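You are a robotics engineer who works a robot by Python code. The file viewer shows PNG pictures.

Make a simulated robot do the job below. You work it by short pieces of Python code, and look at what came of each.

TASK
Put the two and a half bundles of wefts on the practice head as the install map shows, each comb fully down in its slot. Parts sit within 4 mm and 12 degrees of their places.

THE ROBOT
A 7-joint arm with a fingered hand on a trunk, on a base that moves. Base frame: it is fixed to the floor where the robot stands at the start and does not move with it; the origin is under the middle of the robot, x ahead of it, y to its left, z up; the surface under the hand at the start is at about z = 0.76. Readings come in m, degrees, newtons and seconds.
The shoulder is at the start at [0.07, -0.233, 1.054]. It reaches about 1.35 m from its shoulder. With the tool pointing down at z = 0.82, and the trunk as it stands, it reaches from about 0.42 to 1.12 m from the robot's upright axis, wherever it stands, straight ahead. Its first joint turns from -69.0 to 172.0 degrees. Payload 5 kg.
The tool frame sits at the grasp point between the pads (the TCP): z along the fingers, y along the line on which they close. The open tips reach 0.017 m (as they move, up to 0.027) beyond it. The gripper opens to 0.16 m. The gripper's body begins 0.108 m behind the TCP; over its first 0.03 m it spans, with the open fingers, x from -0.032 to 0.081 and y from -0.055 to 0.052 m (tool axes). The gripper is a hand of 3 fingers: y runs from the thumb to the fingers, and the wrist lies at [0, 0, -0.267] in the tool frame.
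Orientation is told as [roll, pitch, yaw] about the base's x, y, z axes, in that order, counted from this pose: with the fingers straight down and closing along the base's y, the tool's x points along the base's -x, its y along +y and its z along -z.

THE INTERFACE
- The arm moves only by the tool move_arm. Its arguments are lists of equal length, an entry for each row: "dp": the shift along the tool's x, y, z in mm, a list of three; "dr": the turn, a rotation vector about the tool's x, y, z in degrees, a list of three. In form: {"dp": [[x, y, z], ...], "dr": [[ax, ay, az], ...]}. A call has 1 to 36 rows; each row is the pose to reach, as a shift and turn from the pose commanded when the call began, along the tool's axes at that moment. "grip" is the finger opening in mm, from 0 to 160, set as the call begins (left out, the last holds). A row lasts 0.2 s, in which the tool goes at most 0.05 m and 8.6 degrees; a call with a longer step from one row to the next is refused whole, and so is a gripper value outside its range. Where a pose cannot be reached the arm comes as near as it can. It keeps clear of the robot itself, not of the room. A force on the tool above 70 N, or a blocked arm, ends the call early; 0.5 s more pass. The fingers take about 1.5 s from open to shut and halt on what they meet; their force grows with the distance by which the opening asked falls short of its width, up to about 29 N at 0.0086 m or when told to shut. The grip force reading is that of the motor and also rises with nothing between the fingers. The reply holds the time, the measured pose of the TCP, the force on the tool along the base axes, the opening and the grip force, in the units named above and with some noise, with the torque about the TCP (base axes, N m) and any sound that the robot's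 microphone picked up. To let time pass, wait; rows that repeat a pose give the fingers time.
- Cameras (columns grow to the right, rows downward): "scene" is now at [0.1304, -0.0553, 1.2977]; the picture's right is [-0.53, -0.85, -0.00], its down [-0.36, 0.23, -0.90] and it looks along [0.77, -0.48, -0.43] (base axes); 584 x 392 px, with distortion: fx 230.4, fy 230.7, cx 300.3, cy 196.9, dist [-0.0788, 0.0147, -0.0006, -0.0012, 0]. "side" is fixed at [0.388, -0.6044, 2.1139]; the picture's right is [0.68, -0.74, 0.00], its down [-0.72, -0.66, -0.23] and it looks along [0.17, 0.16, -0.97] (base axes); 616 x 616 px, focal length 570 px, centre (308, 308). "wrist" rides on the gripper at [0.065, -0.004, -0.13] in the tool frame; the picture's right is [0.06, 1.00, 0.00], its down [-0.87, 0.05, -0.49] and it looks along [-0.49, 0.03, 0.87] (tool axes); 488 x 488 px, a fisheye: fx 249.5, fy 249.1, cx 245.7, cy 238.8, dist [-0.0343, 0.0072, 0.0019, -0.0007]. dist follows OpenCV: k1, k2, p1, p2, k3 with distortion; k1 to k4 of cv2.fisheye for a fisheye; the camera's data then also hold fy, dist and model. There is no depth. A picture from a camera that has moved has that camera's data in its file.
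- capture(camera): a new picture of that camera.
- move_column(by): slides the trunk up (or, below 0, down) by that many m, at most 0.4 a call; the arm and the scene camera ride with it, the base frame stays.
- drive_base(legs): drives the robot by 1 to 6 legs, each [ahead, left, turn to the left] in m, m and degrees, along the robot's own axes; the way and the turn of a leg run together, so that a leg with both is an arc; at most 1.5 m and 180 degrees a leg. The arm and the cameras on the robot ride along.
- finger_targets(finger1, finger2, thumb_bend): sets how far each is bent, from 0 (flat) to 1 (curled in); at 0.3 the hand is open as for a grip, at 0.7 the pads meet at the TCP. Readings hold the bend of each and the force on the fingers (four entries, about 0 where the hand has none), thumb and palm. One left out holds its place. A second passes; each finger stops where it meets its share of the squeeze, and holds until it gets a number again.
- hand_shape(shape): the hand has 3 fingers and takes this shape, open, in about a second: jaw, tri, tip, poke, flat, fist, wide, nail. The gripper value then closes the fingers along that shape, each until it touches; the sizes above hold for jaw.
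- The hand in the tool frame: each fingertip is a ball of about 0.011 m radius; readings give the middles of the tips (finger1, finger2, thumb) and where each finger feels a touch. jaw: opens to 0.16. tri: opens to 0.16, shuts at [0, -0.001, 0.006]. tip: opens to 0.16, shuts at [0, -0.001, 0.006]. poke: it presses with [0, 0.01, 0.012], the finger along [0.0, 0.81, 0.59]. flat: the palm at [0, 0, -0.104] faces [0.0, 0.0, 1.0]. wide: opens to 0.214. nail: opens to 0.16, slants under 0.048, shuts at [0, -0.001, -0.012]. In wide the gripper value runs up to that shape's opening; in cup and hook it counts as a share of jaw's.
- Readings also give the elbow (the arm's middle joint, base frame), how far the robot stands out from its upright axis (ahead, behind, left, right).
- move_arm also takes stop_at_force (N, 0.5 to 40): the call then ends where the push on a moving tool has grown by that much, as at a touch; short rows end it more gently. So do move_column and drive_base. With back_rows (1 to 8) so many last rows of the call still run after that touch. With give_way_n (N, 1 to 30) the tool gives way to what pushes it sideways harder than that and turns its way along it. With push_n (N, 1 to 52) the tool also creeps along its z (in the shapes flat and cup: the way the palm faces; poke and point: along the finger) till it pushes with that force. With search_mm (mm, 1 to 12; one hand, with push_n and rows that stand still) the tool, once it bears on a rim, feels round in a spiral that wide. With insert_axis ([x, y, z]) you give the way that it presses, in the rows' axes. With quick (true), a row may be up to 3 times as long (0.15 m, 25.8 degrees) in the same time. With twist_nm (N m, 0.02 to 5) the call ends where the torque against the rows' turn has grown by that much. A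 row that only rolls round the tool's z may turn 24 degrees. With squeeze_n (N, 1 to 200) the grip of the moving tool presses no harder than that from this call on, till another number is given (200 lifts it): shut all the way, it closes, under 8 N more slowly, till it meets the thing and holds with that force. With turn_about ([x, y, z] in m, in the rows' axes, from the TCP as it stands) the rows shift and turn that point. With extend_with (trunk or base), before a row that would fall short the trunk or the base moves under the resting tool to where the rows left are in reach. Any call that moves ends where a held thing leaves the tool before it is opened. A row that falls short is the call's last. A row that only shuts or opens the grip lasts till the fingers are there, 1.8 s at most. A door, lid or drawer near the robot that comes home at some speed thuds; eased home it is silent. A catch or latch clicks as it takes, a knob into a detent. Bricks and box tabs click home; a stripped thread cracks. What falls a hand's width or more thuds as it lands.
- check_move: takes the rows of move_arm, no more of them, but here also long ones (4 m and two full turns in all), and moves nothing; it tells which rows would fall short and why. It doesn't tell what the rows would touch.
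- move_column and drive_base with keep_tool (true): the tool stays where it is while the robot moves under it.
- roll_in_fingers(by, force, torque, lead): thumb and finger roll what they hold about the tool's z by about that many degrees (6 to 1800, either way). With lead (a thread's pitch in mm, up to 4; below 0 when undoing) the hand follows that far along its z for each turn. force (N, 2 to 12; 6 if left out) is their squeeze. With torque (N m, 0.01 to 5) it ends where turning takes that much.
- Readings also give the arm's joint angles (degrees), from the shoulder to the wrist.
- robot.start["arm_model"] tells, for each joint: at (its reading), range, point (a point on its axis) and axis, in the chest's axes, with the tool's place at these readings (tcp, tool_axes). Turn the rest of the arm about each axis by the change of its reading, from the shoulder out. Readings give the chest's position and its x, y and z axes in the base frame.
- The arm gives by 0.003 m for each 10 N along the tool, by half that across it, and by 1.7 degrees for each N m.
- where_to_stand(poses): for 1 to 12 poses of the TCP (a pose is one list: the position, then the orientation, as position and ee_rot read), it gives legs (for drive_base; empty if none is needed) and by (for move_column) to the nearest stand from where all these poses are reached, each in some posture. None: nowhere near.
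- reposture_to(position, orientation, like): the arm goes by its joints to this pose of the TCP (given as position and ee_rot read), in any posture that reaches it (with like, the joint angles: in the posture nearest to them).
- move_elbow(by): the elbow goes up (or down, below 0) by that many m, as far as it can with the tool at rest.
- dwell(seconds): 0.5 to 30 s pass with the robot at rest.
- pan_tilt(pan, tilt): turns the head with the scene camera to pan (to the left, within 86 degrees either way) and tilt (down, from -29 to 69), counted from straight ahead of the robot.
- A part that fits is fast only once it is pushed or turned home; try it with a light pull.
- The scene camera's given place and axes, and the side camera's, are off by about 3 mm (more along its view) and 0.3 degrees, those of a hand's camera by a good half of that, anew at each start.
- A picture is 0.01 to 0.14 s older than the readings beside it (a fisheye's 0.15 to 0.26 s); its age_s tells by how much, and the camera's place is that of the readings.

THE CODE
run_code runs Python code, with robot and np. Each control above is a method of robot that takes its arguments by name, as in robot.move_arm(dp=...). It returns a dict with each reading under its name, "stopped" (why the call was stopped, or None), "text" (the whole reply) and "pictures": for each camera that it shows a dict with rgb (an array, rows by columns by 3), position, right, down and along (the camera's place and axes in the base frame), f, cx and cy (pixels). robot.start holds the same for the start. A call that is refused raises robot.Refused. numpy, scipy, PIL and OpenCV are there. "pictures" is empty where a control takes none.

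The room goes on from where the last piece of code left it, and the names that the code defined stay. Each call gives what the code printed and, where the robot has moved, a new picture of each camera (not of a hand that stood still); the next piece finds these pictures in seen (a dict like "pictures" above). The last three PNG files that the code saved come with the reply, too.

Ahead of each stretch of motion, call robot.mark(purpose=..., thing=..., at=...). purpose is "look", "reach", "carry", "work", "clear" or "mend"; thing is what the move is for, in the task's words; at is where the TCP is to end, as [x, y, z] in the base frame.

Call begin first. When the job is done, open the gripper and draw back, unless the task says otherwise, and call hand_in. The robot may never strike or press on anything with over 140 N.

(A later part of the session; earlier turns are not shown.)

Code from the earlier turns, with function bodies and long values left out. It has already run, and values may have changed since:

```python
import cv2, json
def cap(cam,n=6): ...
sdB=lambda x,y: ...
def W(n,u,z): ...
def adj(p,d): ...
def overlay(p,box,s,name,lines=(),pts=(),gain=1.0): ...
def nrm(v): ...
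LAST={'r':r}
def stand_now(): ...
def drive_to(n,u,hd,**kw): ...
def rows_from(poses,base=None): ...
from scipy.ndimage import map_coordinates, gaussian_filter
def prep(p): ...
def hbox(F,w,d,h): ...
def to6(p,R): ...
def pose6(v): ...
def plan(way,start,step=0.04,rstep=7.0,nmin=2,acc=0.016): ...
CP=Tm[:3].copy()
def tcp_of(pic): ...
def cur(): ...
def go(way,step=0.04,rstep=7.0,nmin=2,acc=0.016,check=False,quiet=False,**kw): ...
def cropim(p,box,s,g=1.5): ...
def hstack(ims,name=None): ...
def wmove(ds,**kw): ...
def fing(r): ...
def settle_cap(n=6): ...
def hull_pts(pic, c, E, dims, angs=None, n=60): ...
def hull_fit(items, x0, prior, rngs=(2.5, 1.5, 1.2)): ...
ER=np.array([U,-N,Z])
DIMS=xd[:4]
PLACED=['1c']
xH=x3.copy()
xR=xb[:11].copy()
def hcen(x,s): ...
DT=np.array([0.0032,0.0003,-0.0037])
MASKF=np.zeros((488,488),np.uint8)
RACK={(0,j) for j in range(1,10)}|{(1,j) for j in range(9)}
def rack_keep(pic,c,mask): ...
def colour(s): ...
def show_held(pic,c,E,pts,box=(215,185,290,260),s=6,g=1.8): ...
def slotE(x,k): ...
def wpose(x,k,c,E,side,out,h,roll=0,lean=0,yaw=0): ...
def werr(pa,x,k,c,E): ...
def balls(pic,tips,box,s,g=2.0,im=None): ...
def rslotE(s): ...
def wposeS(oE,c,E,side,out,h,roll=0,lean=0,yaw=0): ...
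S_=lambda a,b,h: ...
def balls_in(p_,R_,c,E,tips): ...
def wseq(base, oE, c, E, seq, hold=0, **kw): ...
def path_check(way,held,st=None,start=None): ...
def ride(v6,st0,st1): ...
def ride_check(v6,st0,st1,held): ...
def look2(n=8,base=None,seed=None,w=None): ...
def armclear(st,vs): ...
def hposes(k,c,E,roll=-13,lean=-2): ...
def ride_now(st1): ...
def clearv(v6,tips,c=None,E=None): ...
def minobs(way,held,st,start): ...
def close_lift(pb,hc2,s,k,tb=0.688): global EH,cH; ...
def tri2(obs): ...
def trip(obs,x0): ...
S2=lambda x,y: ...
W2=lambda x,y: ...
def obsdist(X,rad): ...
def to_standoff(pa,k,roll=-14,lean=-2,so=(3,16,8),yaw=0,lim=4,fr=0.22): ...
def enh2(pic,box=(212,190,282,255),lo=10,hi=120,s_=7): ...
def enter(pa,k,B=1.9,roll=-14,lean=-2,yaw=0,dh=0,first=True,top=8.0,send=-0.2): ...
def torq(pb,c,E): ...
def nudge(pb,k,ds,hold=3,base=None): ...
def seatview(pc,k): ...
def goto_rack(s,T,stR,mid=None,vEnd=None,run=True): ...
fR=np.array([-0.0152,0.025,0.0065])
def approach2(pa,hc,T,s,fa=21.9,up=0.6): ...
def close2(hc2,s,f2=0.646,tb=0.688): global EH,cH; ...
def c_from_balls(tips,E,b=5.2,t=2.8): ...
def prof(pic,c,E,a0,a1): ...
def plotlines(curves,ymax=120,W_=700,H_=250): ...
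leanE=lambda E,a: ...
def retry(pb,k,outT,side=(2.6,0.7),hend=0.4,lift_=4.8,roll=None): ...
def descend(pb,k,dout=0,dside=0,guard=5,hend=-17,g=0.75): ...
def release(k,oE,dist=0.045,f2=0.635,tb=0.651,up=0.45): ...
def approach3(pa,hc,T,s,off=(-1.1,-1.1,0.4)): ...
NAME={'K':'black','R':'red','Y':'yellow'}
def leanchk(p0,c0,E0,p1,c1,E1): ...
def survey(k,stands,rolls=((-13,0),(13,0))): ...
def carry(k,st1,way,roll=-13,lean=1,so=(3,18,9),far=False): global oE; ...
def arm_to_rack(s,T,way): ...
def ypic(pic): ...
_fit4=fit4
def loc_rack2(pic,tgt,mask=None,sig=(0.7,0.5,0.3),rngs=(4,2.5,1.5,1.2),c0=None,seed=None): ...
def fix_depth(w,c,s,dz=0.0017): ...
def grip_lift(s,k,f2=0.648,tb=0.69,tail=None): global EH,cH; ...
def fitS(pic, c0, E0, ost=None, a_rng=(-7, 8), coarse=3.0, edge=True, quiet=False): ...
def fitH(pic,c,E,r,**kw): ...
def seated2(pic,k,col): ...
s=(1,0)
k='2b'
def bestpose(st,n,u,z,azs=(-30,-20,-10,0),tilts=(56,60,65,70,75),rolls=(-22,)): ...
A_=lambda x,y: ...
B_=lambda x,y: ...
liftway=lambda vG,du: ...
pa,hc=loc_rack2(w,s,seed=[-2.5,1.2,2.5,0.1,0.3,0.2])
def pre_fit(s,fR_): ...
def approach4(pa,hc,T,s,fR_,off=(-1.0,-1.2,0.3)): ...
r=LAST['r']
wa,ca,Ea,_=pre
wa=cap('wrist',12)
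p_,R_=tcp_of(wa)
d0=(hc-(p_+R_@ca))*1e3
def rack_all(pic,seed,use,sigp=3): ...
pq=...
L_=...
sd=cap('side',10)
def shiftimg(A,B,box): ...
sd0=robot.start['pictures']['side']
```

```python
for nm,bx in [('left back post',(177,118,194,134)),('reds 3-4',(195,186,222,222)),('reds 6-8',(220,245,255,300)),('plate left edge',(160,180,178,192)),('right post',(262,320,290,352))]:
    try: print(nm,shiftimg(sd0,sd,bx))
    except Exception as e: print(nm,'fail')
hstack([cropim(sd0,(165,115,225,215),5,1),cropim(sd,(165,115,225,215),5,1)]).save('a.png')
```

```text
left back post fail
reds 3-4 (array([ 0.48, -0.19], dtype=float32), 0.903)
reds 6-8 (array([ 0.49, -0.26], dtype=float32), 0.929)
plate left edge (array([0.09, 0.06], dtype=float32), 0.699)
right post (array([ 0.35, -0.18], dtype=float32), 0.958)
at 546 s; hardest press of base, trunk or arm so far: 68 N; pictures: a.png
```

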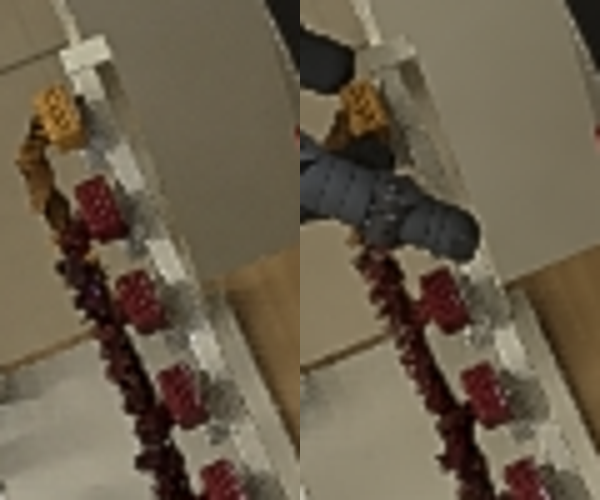

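```python
r=wmove([S_(-0.7,0.2,0.6),S_(-1.3,0.4,1.1)]); print(r['finger forces'])
def pre_fit2(s,fR_,use=None):
    dk=colour(s)!='Y'; wa=settle_cap(10); r0=dict(LAST['r']); r0['fingertips']=[None,fR_,r0['fingertips'][2]]; p_,R_=tcp_of(wa); E0=ER@tcp_of(adj(wa,np.array([0,0,0,0.1,0.3,0.3])))[1]
    ca=np.array(fR_)+DT-np.array([21.7,7.3,2.6])*1e-3@E0; pts=np.zeros((0,2))
    def f_(ca):
        if dk: return _fit4(wa,ca,E0,r0,sw=0.3,sang=1.5,sdepth=0.1,rngs=(4,3,2,1.2))
        return fitS(wa,ca,E0,coarse=3.5)+(np.zeros((0,2)),)
    ca,Ea,pts=f_(ca); ch=fix_depth(wa,ca,s,dz=0.0017 if s[0]==0 else 0.0003); vd=nrm(ca-CP); dep=[(ch-ca)@vd]
    use=use or [s_ for s_ in sorted(RACK) if s_[0]==s[0] and s_[1]-s[1] in (0,2,3)]
    if len(use)>=2:
        pq=rack_all(wa,np.r_[(hcen(xR,s)-(p_+R_@ca))*1e3,0.1,0.3,0.3],use); p2,R2=tcp_of(pq); dep.append((R2.T@(hcen(xR,s)-p2)-ca)@vd)
    print('  depth corrections',np.round(np.array(dep)*1e3,1)); ca,Ea,pts=f_(ca+vd*np.mean(dep))
    print('  balls',balls_in(np.zeros(3),np.eye(3),ca,Ea,r0['fingertips'][1:]))
    im=show_held(wa,ca,Ea,pts,g=1.5 if dk else 1.2); balls(wa,r0['fingertips'],(215,185,290,260),6,im=im).save('a.png')
    return wa,ca,Ea,im
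pre=pre_fit2(s,fR)
```

```text
t 547.3 nuz [ 0.593  -0.2805  1.0437] F [-5.3, 2.8, 2.0] w 0.1234 ff 3.4 q [-0.9, 20.9, 33.7, 110.5, -37.6, -61.7, 113.4] stop None
[0.0, 7.1, 0.0, 0.0, 0.0, 0.0]
  stitch fit [-0.0035  0.0054  0.0087] [ 0.5   0.65 -1.  ] contrast -67.5
[-7.8  1.  -1.  -0.   0.3  1.1] 1.06 [52, 24, 11]
  depth corrections [ 0.5 -0.6]
  stitch fit [-0.0035  0.0054  0.0086] [ 0.  0. -1.] contrast -67.5
  balls [array([21.2,  7. ,  2.6]), array([-27.8,   5.7,   1.6])]
at 549 s; hardest press of base, trunk or arm so far: 68 N; pictures: scene, wrist, side, a.png
```

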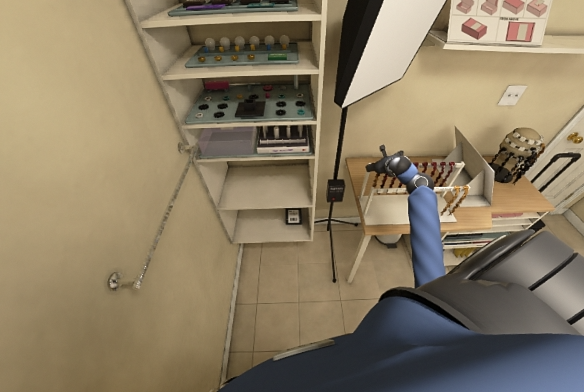

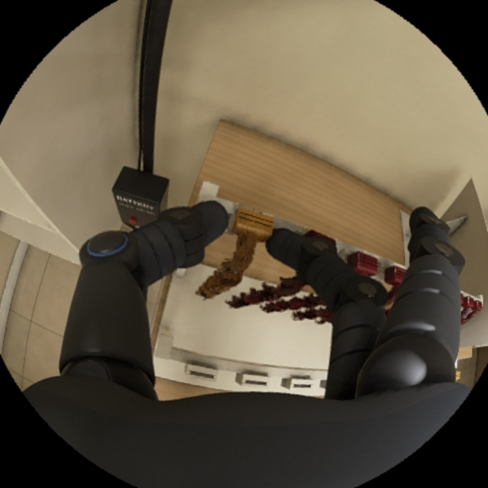

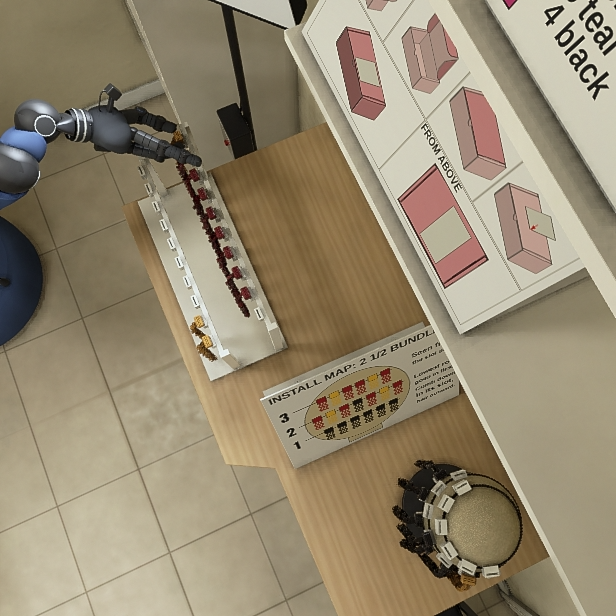

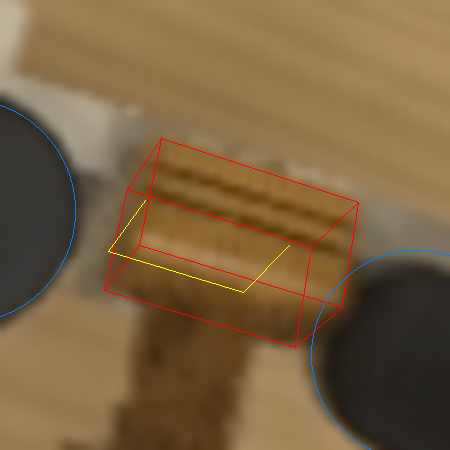

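```python
r=wmove([S_(0,1.2,0.1),S_(0,2.6,0.2)]); print(r['finger forces'])
pre=pre_fit2(s,fR)
```

```text
t 549.7 nuz [ 0.5924 -0.2805  1.0432] F [-0.6, 0.1, 0.0] w 0.1234 ff 0.7 q [-0.9, 20.8, 34.0, 110.6, -38.2, -61.4, 113.5] stop None
[0.0, 0.8, 0.0, 0.0, 0.1, 0.1]
  stitch fit [-0.0029  0.0062  0.009 ] [ 1.1  -0.15 -1.  ] contrast -68.7
[-5.   1.1 -0.8 -0.3  0.3  0.3] 0.98 [48, 31, 14]
  depth corrections [-1.5 -2. ]
  stitch fit [-0.0022  0.006   0.0074] [-0.1   0.05 -1.  ] contrast -68.8
  balls [array([21.1,  6.8,  0.6]), array([-27.9,   5.8,  -0.2])]
at 550 s; hardest press of base, trunk or arm so far: 68 N; pictures: scene, wrist, side, a.png
```

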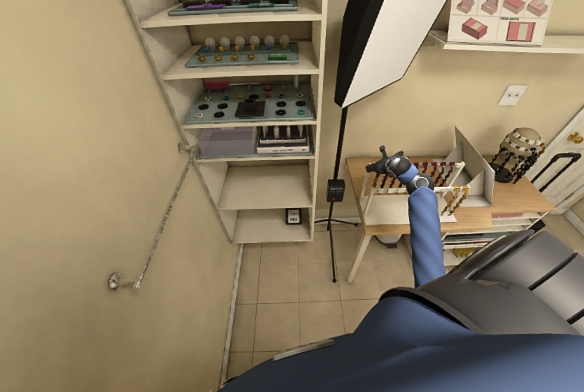

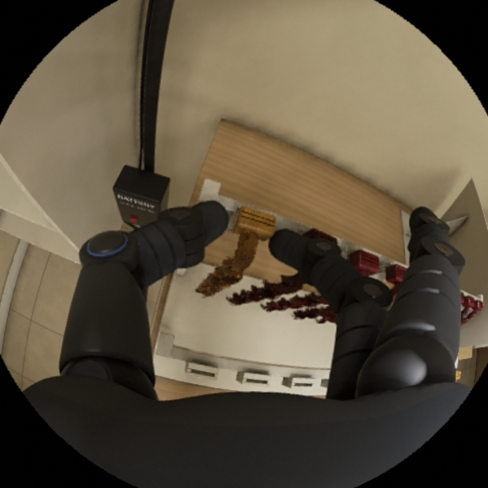

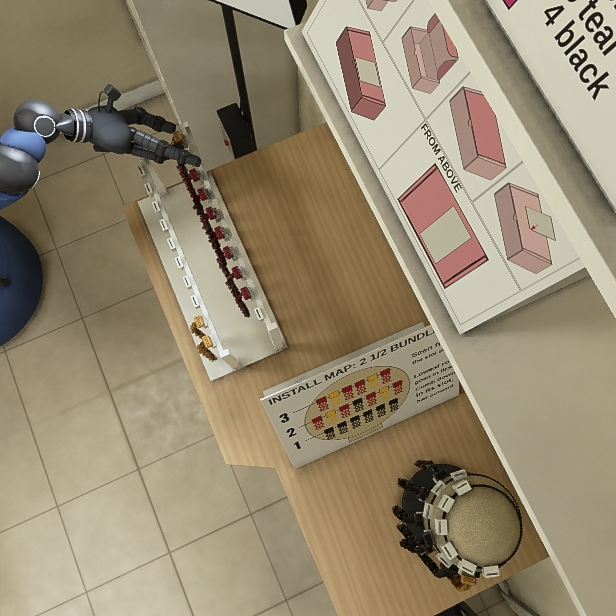

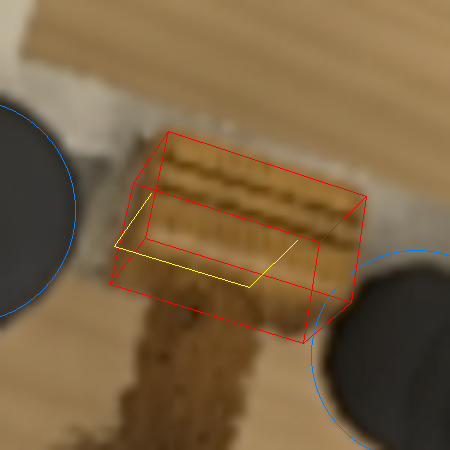

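```python
cH,EH=pre[1]+[0,0.002,0],pre[2]; tips=[[0.0158,0.115,-0.007],[-0.015,0.027,0.007],[0,-0.012,0.004]]
survey(k,[(0.08,-0.5,-15),(0.08,-0.5,0),(0.0,-0.5,0),(-0.05,-0.45,0),(0.0,-0.4,0),(-0.1,-0.35,0)],rolls=((-13,0),(13,0)))
```

```text
-13 0 [  0.785   0.561   1.046 -80.968  53.99  -35.72 ]  54.4 3c   |  12.8 3b   |  12.1 3a   ||  33.6 3c   |   4.1 2b   |   5.0 2b  
   (0.08, -0.5, -15)  34 rackB 47 |  41 rackB 58 |  27 rackB109 |  -3 map141
   (0.08, -0.5, 0)  40 rackB 35 |  42 rackB 56 |  27 rackB108 |   0 map141
   (0.0, -0.5, 0)  39 rackB 64 |  42 rackB 73 |  28 rackB118 |   0 map141
   (-0.05, -0.45, 0)  33 rackB 69 |  40 rackB 73 |  27 map113 |  -4 map141
   (0.0, -0.4, 0)  24 rackB 42 |  28 rackB 52 |  25 map 94 |  -4 map141
   (-0.1, -0.35, 0)  21 rackB 67 |  23 rackB 70 |  25 map 94 |  -4 map141
13 0 [  0.774   0.565   1.05  -61.051  52.217  -3.119]  44.9 3c   |  14.3 3b   |  10.8 3a   ||  33.6 3c   |   4.1 2b   |   5.0 2b  
   (0.08, -0.5, -15)  37 rackB 57 |  41 rackB 96 |  17 map146 |  -7 map161
   (0.08, -0.5, 0)  35 rackB 50 |  40 rackB 92 |  18 map146 |  -4 map161
   (0.0, -0.5, 0)  41 rackB 75 |  45 rackB107 |  18 map151 |  -5 map161
   (-0.05, -0.45, 0)  41 rackB 76 |  43 map109 |  18 map149 |  -7 map161
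   (0.0, -0.4, 0)  33 rackB 51 |  38 map 88 |  17 map140 |  -6 map161
   (-0.1, -0.35, 0)  37 rackB 72 |  38 map 92 |  18 map144 |  -2 map161
at 550 s; hardest press of base, trunk or arm so far: 68 N; pictures: none, as the robot has not moved
```

```python
def grip_half(pre,s,k,f2=0.648,tb=0.69):
    global cH,EH
    wa,ca,Ea,im=pre; cH,EH=ca,Ea
    r=robot.finger_targets(finger2=f2,thumb_bend=tb); LAST['r']=r; fing(r); print('  ',r['wrist_force'],r['bend'])
    if min(r['finger forces'][1],r['finger forces'][4])<3.0: raise RuntimeError('no grip')
    robot.mark(purpose='carry',thing=NAME[colour(s)]+' weft to slot '+k,at=[float(x) for x in W(*wpose(xH,k,cH,EH,0,0,-15)[:3])])
    r=wmove([S_(0,0,2),S_(0,0,6),S_(0,0,9)]); fing(r)
    if min(r['finger forces'][1],r['finger forces'][4])<5.0:
        r=robot.finger_targets(finger2=f2+0.002,thumb_bend=tb+0.002); LAST['r']=r; fing(r)
        if min(r['finger forces'][1],r['finger forces'][4])<3.5: raise RuntimeError('weak grip')
    RACK.discard(s); return r
def refit(pre,s):
    global cH,EH
    wa,ca,Ea,im=pre; r=LAST['r']; dk=colour(s)!='Y'; w=settle_cap(10); E0=Ea; cb=c_from_balls(r['fingertips'],E0); c1=ca+E0[0]*((cb-ca)@E0[0])*0.8
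    if dk: c,E,pts=_fit4(w,c1,E0,r,sw=0.5,sdepth=0.15,rngs=(4,3,2,1.2)); c,E,pts=_fit4(w,c,E,r,sw=0.5,sdepth=0.15)
    else: c,E=fitS(w,c1,E0,coarse=2.5); pts=np.zeros((0,2)); print('  balls',balls_in(np.zeros(3),np.eye(3),c,E,r['fingertips'][1:]))
    cH,EH=c,E; hstack([im,show_held(w,c,E,pts,g=1.5 if dk else 1.2)]).save('a.png'); leanchk(wa,ca,Ea,w,c,E).save('b.png'); return w
def backway(v,vC,mid=True):
    n,u,z,az,T_,ro=v
    way=[[n,u,z+0.011,az,T_,ro],[n-0.012,u,z+0.04,az,T_+1,ro],[n-0.028,u+0.003,1.14,az-1,57,ro],[0.54,u+0.013,1.188,az-2,61,ro],[0.485,u+0.043,1.205,az-5,62,ro]]
    if mid: way+=[[0.425,u+0.13,1.195,az-10,61,ro]]
    return way+[vC]
st0=stand_now(); st1=(-0.05,-0.48,0,1.528); v1=np.array([0.70,0.515,1.125,-68,55,-32]); vC=ride(v1,st1,st0); print(vC.round(3))
v=to6(*cur())+[0,0,0.009,0,0,0]; way=backway(v,vC); way.insert(-1,[0.395,0.1,1.165,-38,58,-27])
path_check(way,True,start=v); print(minobs(way,True,st0,v)); ride_check(vC,st0,st1,True); print(len(plan(way,v,0.045)))
dp,dr=rows_from([pose6(x) for x in plan(way,v,0.045)]); print(robot.check_move(dp=dp,dr=dr)['text'])
```

```text
[  0.403   0.343   1.125 -68.1    55.    -32.   ]
  hand {'rackF': -1, 'rackB': -12} arm [{}, {}, {}] margin [ 8. 13. 13. 10. -7.] best 13.0
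{'rackF': [49, 46, 34, 22, 7, -1, 6, 10, 26, 38, 46, 52, 57, 60, 62, 62, 61, 60, 62, 80, 107, 130, 141, 143], 'rackB': [-12, -12, -10, 2, 17, 46, 80, 107, 130, 143, 151, 157, 162, 165, 167, 167, 166, 165, 164, 161, 153, 153, 155, 156]}
  ride hand {'map': 27} arm {} ends [  0.7     0.515   1.125 -68.     55.    -32.   ]
23
every row is in reach
fingertips at the last pose, as now bent (base frame): [[0.142, -0.508, 1.19], [0.202, -0.478, 1.124], [0.251, -0.471, 1.113]]
at 550 s; hardest press of base, trunk or arm so far: 68 N; pictures: scene, wrist, side
```

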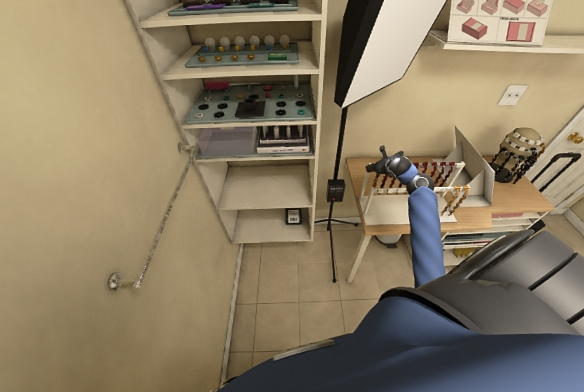

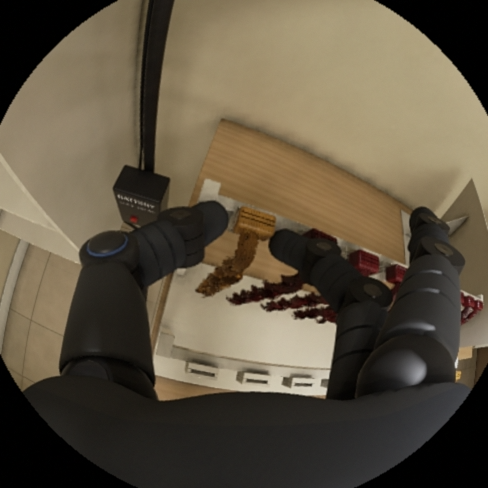

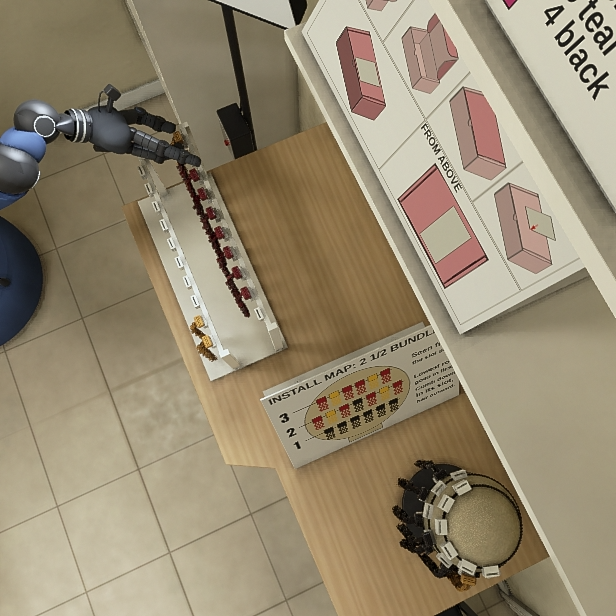

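```python
r=grip_half(pre,s,k)
v=to6(*cur()); way=backway(v,vC); way.insert(-1,[0.395,0.1,1.165,-38,58,-27])
r=go(way,check=True,step=0.045,acc=0.013); fing(r)
w=refit(pre,s)
```

```text
{'finger forces': [0.0, 8.8, 0.0, 0.1, 8.0, 0.1], 'fingertips': [[0.0158, 0.115, -0.007], [-0.0146, 0.0237, 0.0065], [-0.0003, -0.0141, 0.0056]]}
   [-0.4, 0.0, 1.4] [0.1, 0.63, 0.69]
t 552.9 nuz [ 0.5921 -0.2806  1.0522] F [0.4, 1.3, 0.5] w 0.1156 ff 8.1 q [-0.1, 20.6, 34.8, 111.0, -40.5, -62.2, 114.6] stop None
    {'finger forces': [0.0, 8.3, 0.1, 0.0, 8.3, 0.0], 'fingertips': [[0.0158, 0.115, -0.007], [-0.0146, 0.0237, 0.0065], [-0.0003, -0.0141, 0.0056]]}
t 558.5 nuz [0.4003 0.3443 1.1239] F [0.0, -0.2, 0.1] w 0.1158 ff 8.5 q [-23.3, 42.8, 57.7, 89.3, -8.4, -70.7, 117.6] stop None
   rows 23 err [-0.1  0.9 -1.2 -0.  -0.2  0.3]
    {'finger forces': [0.1, 7.9, 0.0, 0.1, 8.2, 0.0], 'fingertips': [[0.0158, 0.115, -0.007], [-0.0146, 0.0237, 0.0065], [-0.0003, -0.0141, 0.0056]]}
  stitch fit [-0.0015  0.0066  0.0076] [ 0.9 -0.8  1.2] contrast -114.8
  balls [array([19.3,  6.9,  0.4]), array([-21. ,   5. ,   1.2])]
at 559 s; hardest press of base, trunk or arm so far: 68 N; pictures: scene, wrist, side, a.png, b.png
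```

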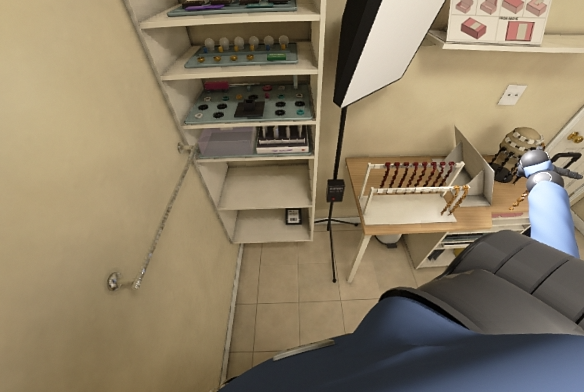

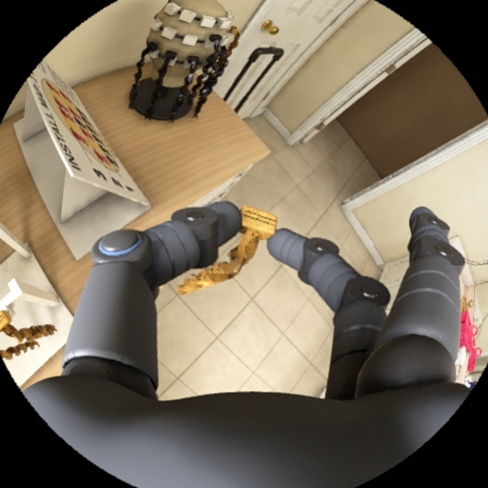

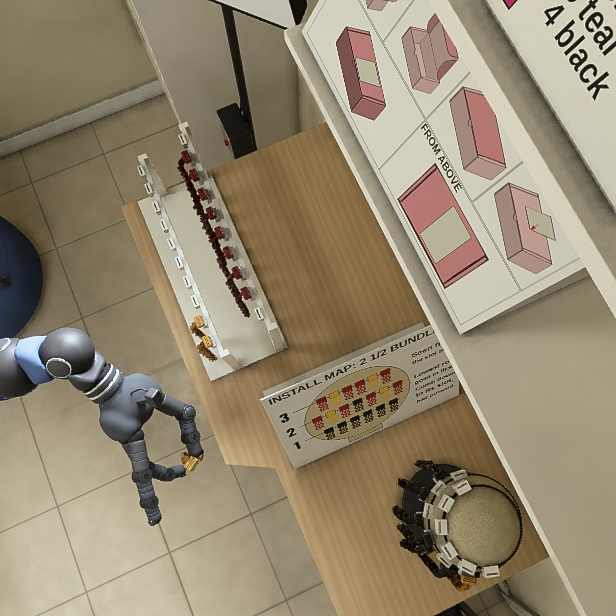

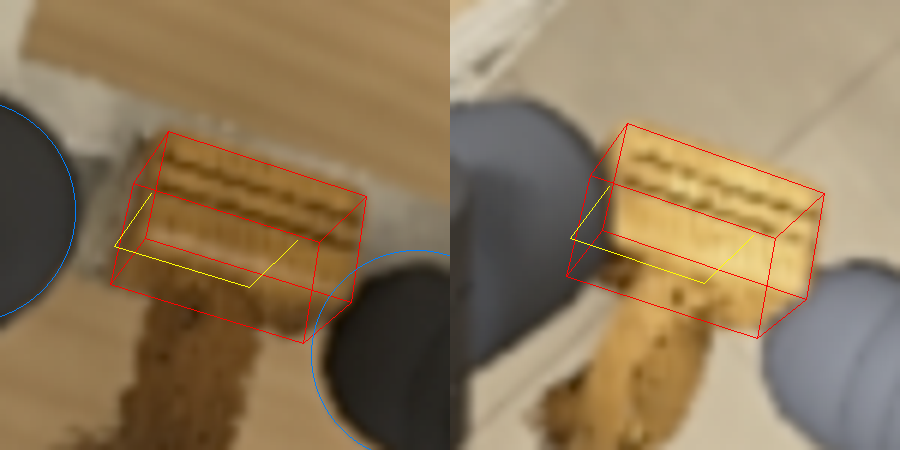

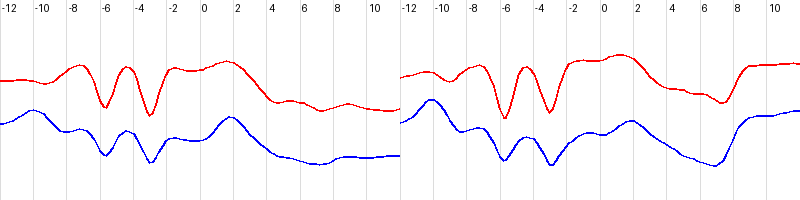

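```python
oE=slotE(xH,k)
if ride_now(st1)>0.03:
    r=drive_to(*st1[:3]); fing(r)
    pa=look2(seed=[-3,0,0,0,0,0.4]); print(werr(pa,xH,k,cH,EH))
    pa=to_standoff(pa,k,roll=-13,lean=-1,so=(3,6,10))
```

```text
ride arm (real elbow) {}
t 561.9 nuz [0.6937 0.5121 1.1242] F [-0.1, 0.0, -0.4] w 0.1158 ff 7.9 q [-23.4, 42.7, 57.8, 89.5, -8.4, -70.8, 117.6] stop None
stand [-0.05  -0.478 -0.2    1.528]
    {'finger forces': [0.0, 7.9, 0.0, 0.1, 8.1, 0.0], 'fingertips': [[0.0158, 0.115, -0.007], [-0.0146, 0.0237, 0.0065], [-0.0003, -0.0141, 0.0056]]}
  head [-4.  -0.2 -1.4 -0.1  0.1  0.6] step [-1.  -0.2 -1.4] 0.39 108 109
[63.5 78.7 77.8 -9.4  2.9  9.9]
  clear (np.float64(12.1), 'W:3b')
  arm  37 rackB 83 |  39 rackB 91 |  36 map137 |   5 map156
  hand {'head': -8}
t 563.6 nuz [0.7834 0.5575 1.0569] F [0.2, 1.3, 0.0] w 0.1157 ff 8.2 q [-10.6, 54.8, 37.2, 64.5, -1.1, -70.8, 124.2] stop None
    {'finger forces': [0.0, 7.8, 0.0, 0.0, 8.1, 0.1], 'fingertips': [[0.0158, 0.115, -0.007], [-0.0146, 0.0237, 0.0065], [-0.0003, -0.0141, 0.0056]]}
  head [-6.   2.1  0.5 -0.3 -0.1  0.8] step [-2.   2.3  1.9] 0.51 48 48
[  3.3   7.1  10.2 -12.9  -0.9   0.3]
  stitch fit [-0.0016  0.0065  0.0076] [-0.1   0.05  0.  ] contrast -51.5
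at 564 s; hardest press of base, trunk or arm so far: 68 N; pictures: scene, wrist, side, a.png
```

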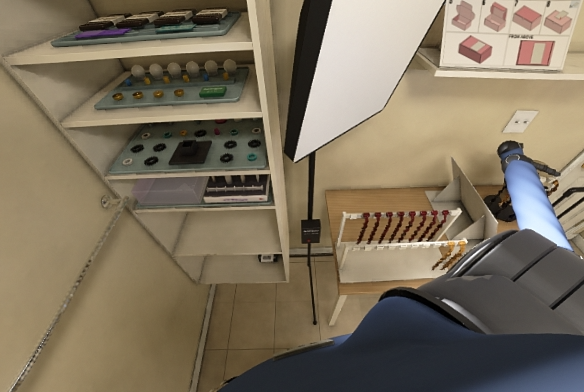

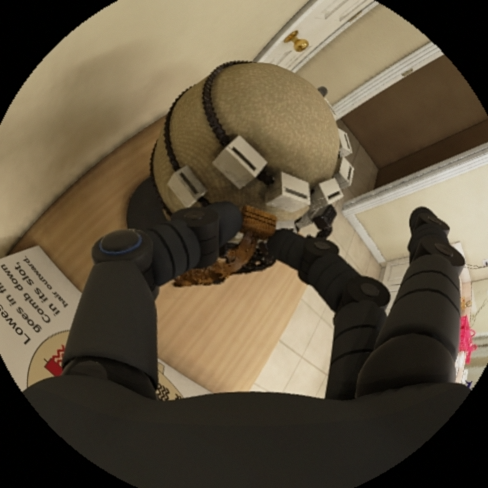

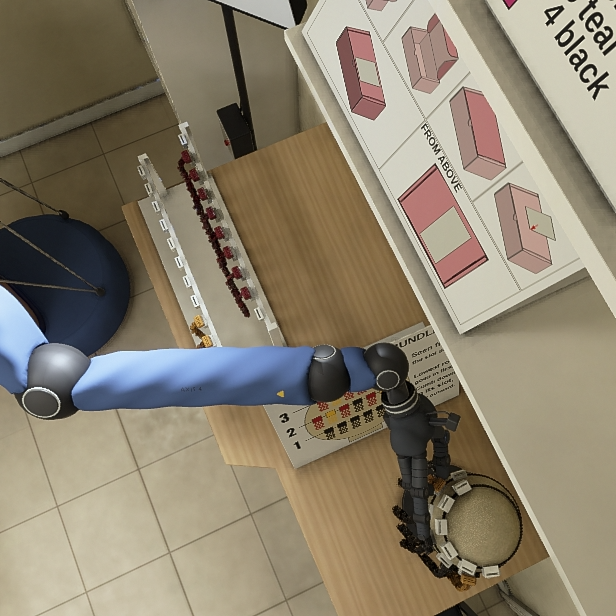

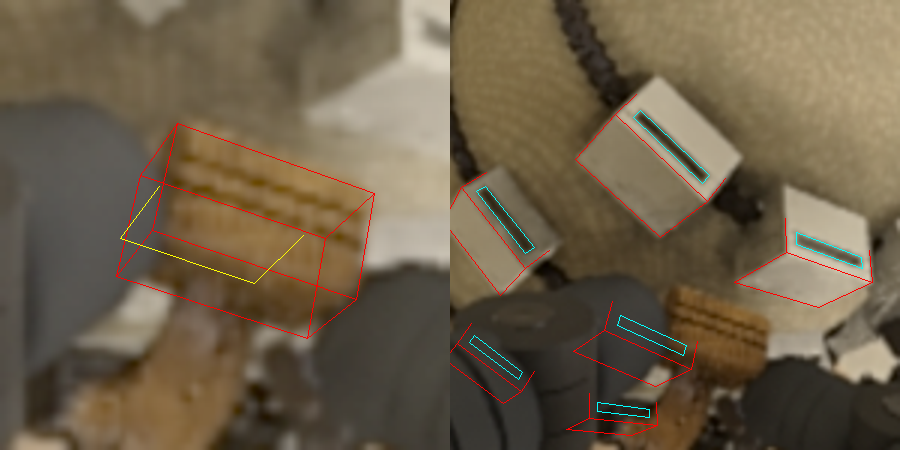

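```python
robot.mark(purpose='carry',thing='yellow weft into slot 2b',at=[float(x) for x in W(*wpose(xH,k,cH,EH,0,0,-15)[:3])])
r,base,pb=enter(pa,k,B=1.6,roll=-13,lean=-1,top=9.0,send=0.3)
```

```text
clear (np.float64(11.4), 'T:3a')
t 566.3 F [3.04 3.56 7.  ] mean ff 10.8 5.9 tips [[26.1, 6.5], [-11.9, 4.4]] None
  head [-5.3  3.3  0.5 -0.4 -0.1  0.9] step [ 0.7  1.3 -0. ] 0.56 44 44
[  0.1   1.4   2.8 -13.1  -0.9  -0.2]
  stitch fit [-0.0021  0.0094  0.0071] [ 2.9  -0.05  0.  ] contrast -52.3
[  2.6   1.6   4.  -13.1  -0.9  -0.2]
at 566 s; hardest press of base, trunk or arm so far: 68 N; pictures: scene, wrist, side, a.png
```

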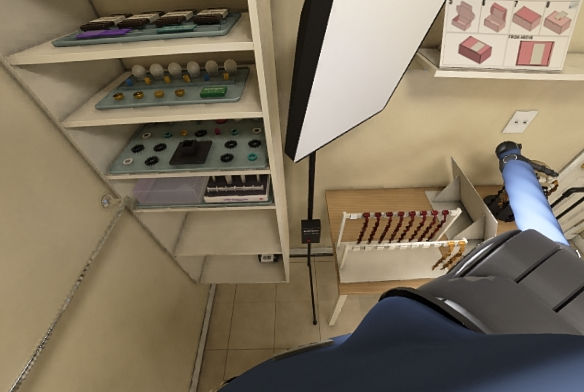

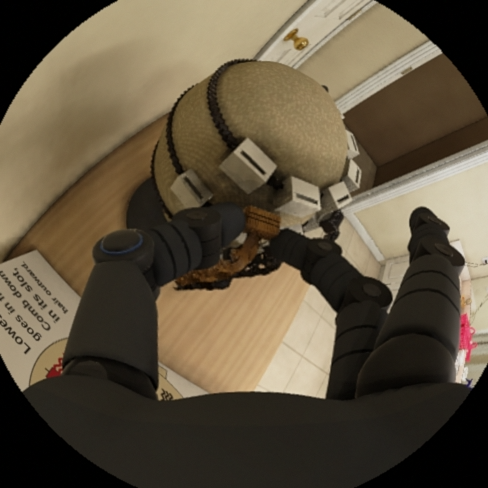

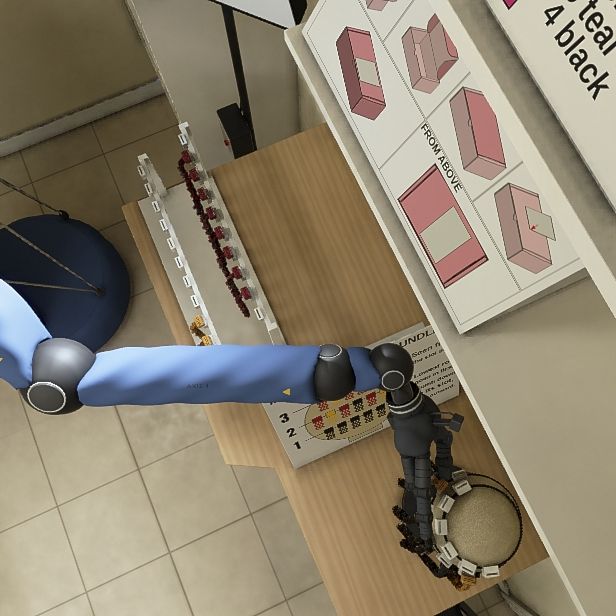

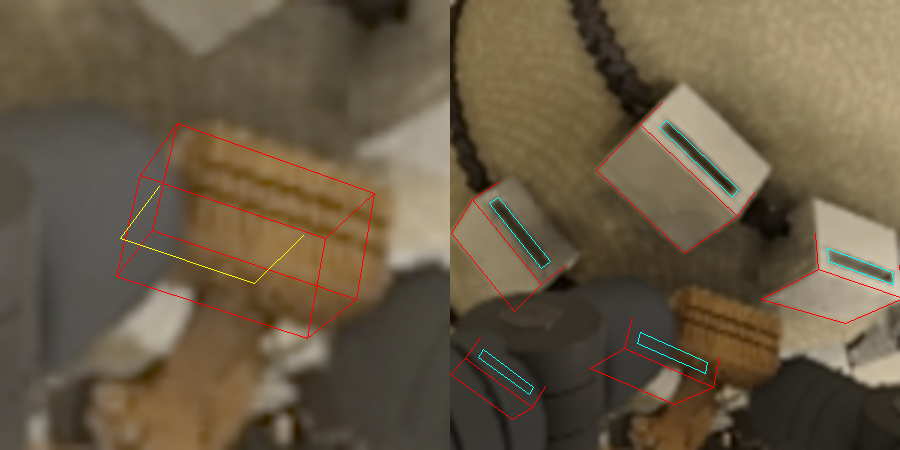

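```python
r,pb,c3,E3=retry(pb,k,2.5,side=(2.2,0.2),hend=1.6,lift_=7.0)
```

```text
clear (np.float64(10.7), 'T:3a')
t 568.6 F [ 0.15 -0.46 -0.01] mean ff 7.8 7.8 tips [[25.6, 7.6], [-12.9, 4.0]] None
   [0.0, -0.02, 0.0]
  head [-6.8  3.5  0.4 -0.5 -0.   0.7] step [-1.5  0.2 -0.1] 0.55 50 51
[  1.1   3.2   1.8 -13.   -0.8  -0.2]
  stitch fit [-0.0018  0.008   0.0073] [ 1.4  -0.05  0.  ] contrast -53.1
[  2.3   3.3   2.4 -13.   -0.8  -0.2]
at 569 s; hardest press of base, trunk or arm so far: 68 N; pictures: scene, wrist, side, a.png
```

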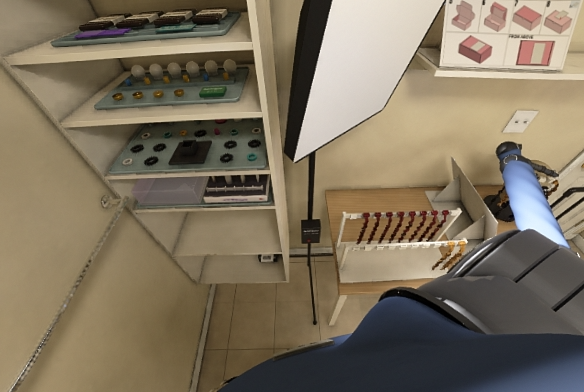

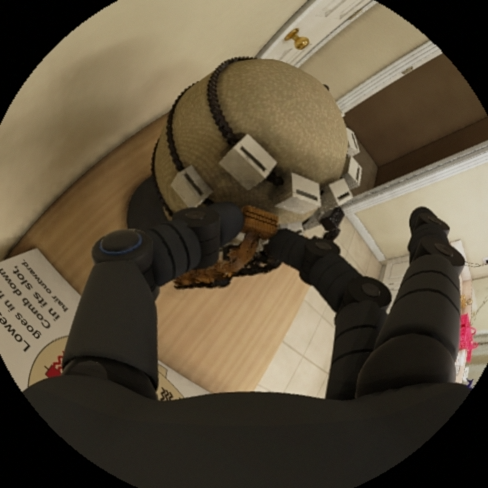

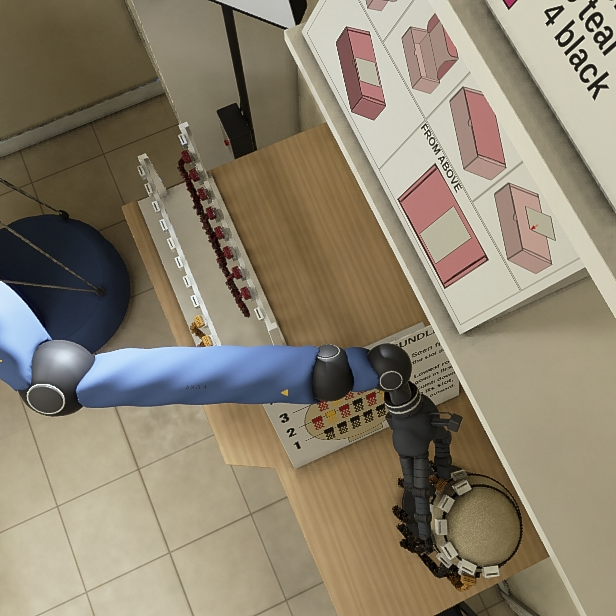

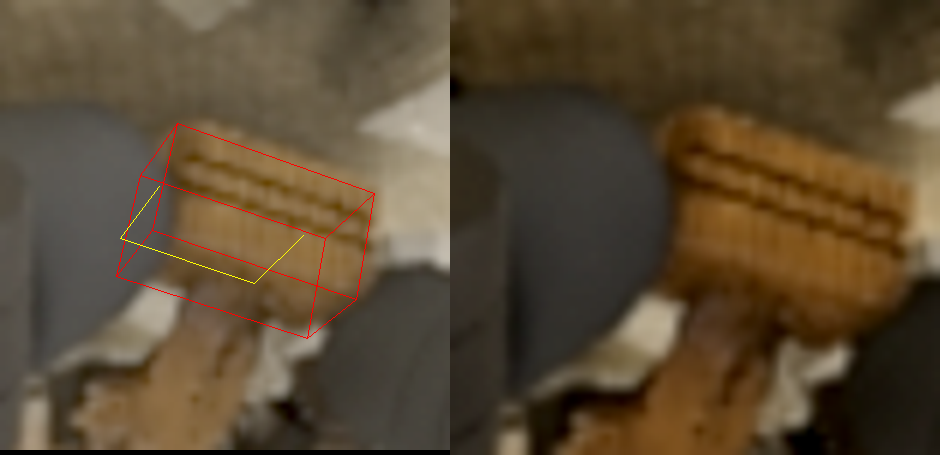

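```python
cH,EH=c3+nrm(c3-CP)*0.0013,E3; print(werr(pb,xH,k,cH,EH))
def descend(pb,k,dout=0,dside=0,guard=5,hend=-17,g=0.75):
    e=werr(pb,xH,k,cH,EH); s0,o0,h0,r0,l0,y0=e; sF,oF=s0+dside,o0+dout
    seq=[(s0+dside*1.2,o0+dout*0.6,h0-0.3,r0,l0,y0)] if abs(dside)>0.7 else []
    rF=-np.degrees(sF/22)*g; lF=-np.degrees((oF-0.2)/22)*g-0.5; print('  final roll, lean',round(rF,1),round(lF,1))
    for dh,fr in [(0.7,0.22),(1.7,0.45),(3.1,0.68),(5.0,0.87),(7.4,1),(10,1),(12,1),(13.5,1),(15,1),(16.5,1),(18,1),(19.5,1)]:
        if seq and seq[-1][2]<=hend: break
        seq.append((s0+dside*(1 if abs(dside)>0.7 else min(1,2*fr)),o0+dout*min(1,0.6+fr),max(h0-dh,hend),r0+(rF-r0)*fr,l0+(lF-l0)*fr,y0*(1-fr)))
    print('  clear',min(clearv(wposeS(oE,cH,EH,*a),LAST['r']['fingertips']) for a in seq if a[2]>-15))
    r,base=wseq(tcp_of(pb),oE,cH,EH,seq,hold=2,stop_at_force=guard)
    pc=look2(); seatview(pc,k)
    return r,base,pc
r,base,pc=descend(pb,k,dout=-0.5,dside=-1.5,guard=5.5)
```

```text
[  2.8   2.7   1.4 -13.   -0.8  -0.2]
  final roll, lean -2.5 -4.4
  clear (np.float64(4.8), '2:2b')
t 571.6 F [1.51 1.99 2.7 ]  ff 9.4 8.5 tips [[25.6, 7.6], [-12.9, 4.0]] stopped in row 12: the force on the tool changed by as much as was asked; the commanded pose now lies on the row's line, as far along as the tool got
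  head [-5.   2.9 -0.1 -0.5  0.   0.8] step [ 1.8 -0.7 -0.5] 0.48 45 53
[  1.1   2.4 -12.6  -3.   -4.1  -0.1]
at 573 s; hardest press of base, trunk or arm so far: 68 N; pictures: scene, wrist, side, a.png
```

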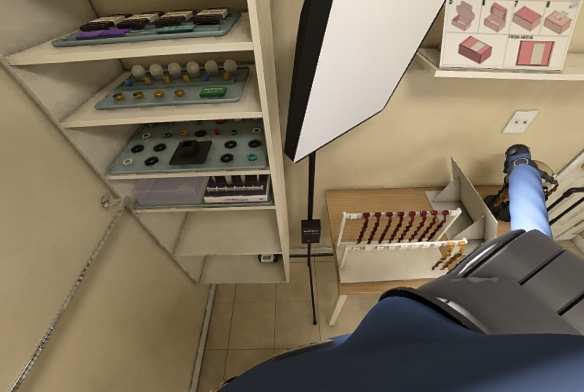

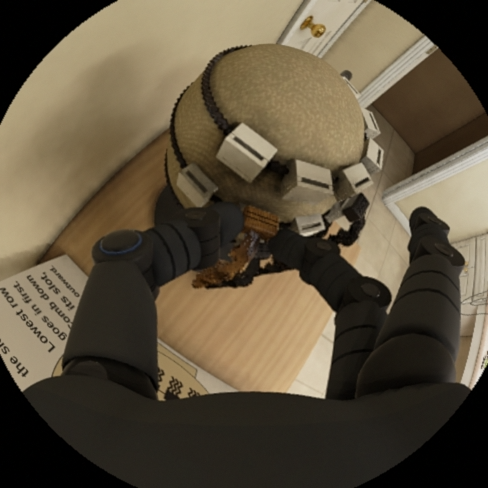

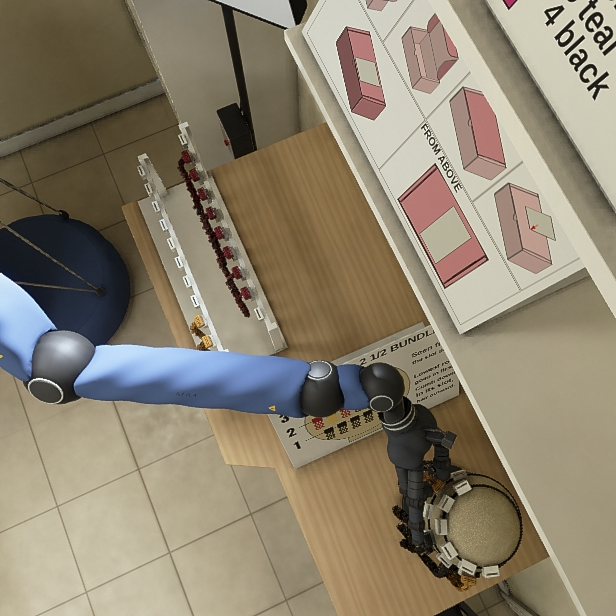

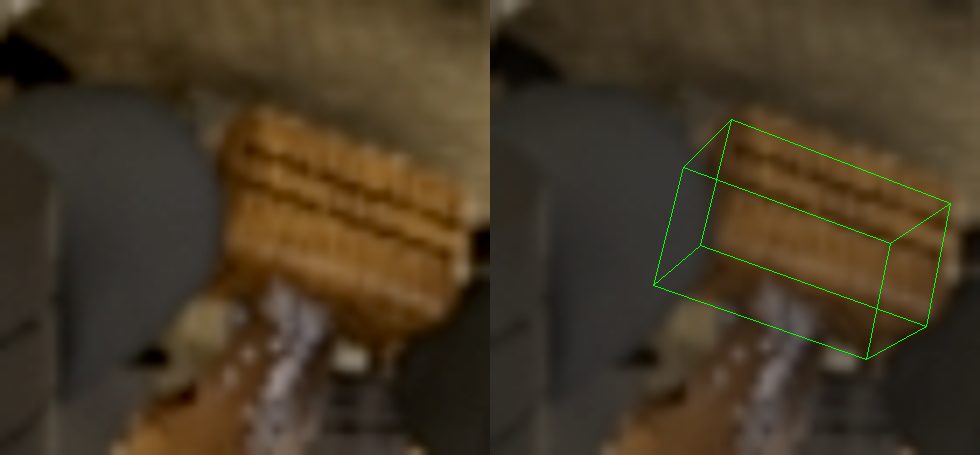

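```python
r,pc,c3,E3=nudge(pc,k,[(0.5,0.4,-0.4),(0.7,0.6,-1.9)]); seatview(pc,k)
```

```text
t 573.6 F [0.24 2.21 4.12] mean ff 9.1 8.9 tips [[25.6, 7.6], [-12.9, 4.0]] None
   [0.1, 0.63, 0.69] [-0.02, 0.01, 0.02]
  head [-5.1  2.8 -0.  -0.5 -0.1  0.8] step [ 1.7 -0.8 -0.4] 0.52 45 53
[  1.4   2.6 -13.1  -2.9  -4.   -0.1]
  stitch fit [-0.0026  0.0086  0.0084] [0.6 0.1 0. ] contrast -53.3
[  2.    2.7 -12.9  -2.9  -4.   -0.1]
[  1.4   2.6 -13.1  -2.9  -4.   -0.1]
at 574 s; hardest press of base, trunk or arm so far: 68 N; pictures: scene, wrist, side, a.png
```

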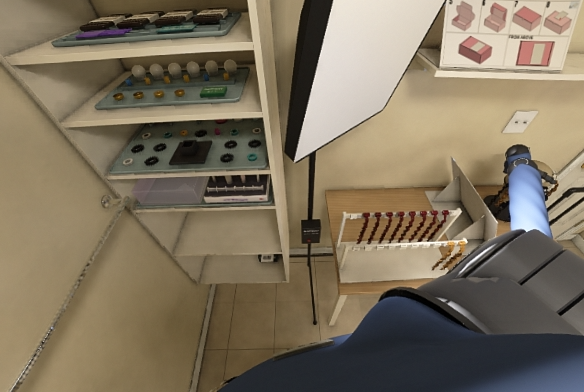

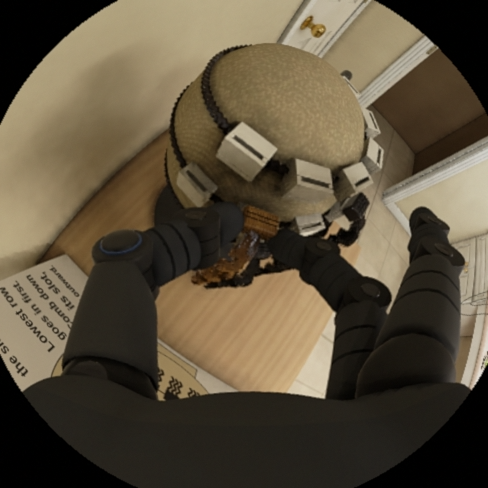

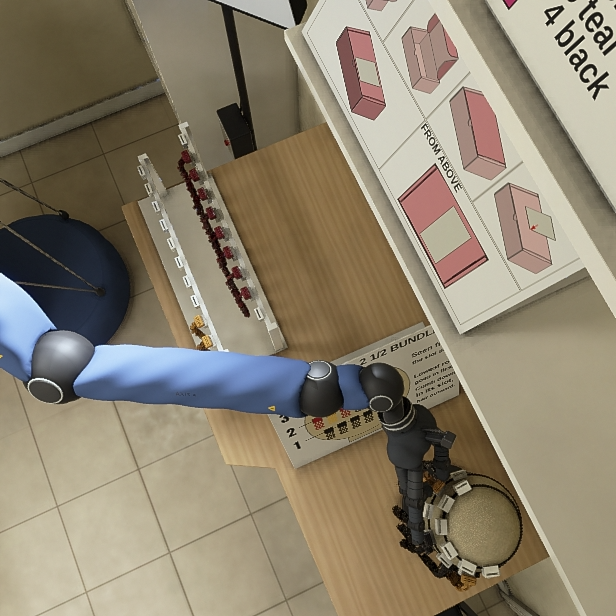

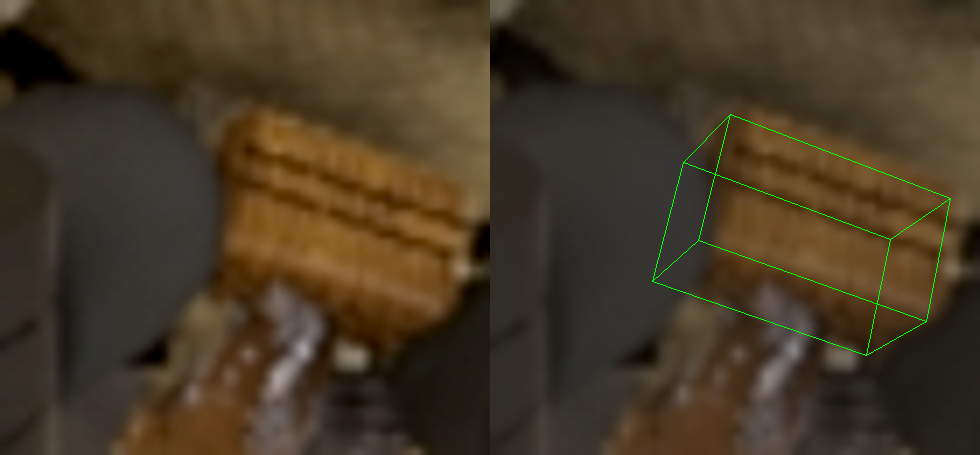

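```python
r=release(k,oE,f2=0.624,tb=0.659); PLACED.append(k)
pb=look2(10,MASKF)
def finger_vis(pic):
    # leftmost point of the fingertip's outline -> its y in the tool frame
    g=pic['rgb'].astype(float); xs=np.arange(255,285,0.1); out=[]
    for y in (241,243,245):
        v=np.stack([map_coordinates(g[...,c],[np.full_like(xs,y),xs],order=3) for c in range(3)],-1); d=np.linalg.norm(v[10:]-v[:-10],axis=1); out.append(xs[5:-5][d.argmax()])
    return np.round(out,1)
print(finger_vis(pb),r['fingertips'],'reference open:',finger_vis(pre[0]))
hstack([seated2(pb,k,'Y'),balls(pb,[None,[-0.0152,0.0275,0.0068],r['fingertips'][2]],(195,190,315,270),4.4,g=1.5)]).save('a.png')
```

```text
open [0.0, 0.0, 0.0, 0.1, 0.1, 0.1] [[-0.0145, 0.0272, 0.006], [0.0002, -0.0216, 0.0052]]
t 575.9 nuz [0.7679 0.5277 1.0537] F [0.0, 0.4, -0.3] w 0.1237 ff 0.0 q [-9.0, 47.4, 48.1, 72.1, -3.5, -71.8, 122.5] stop None
  head [-6.3  4.3 -1.2 -0.6 -0.   0.8] step [ 0.5  0.8 -1.6] 0.5 61 61
[257.1 256.6 255.9] [[0.0158, 0.115, -0.007], [-0.0145, 0.0272, 0.006], [0.0002, -0.0216, 0.0052]] reference open: [268.5 267.9 267.8]
  seat 2b [-0.6  0.5  1.7] 1.71 39
at 576 s; hardest press of base, trunk or arm so far: 68 N; pictures: scene, wrist, side, a.png
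```

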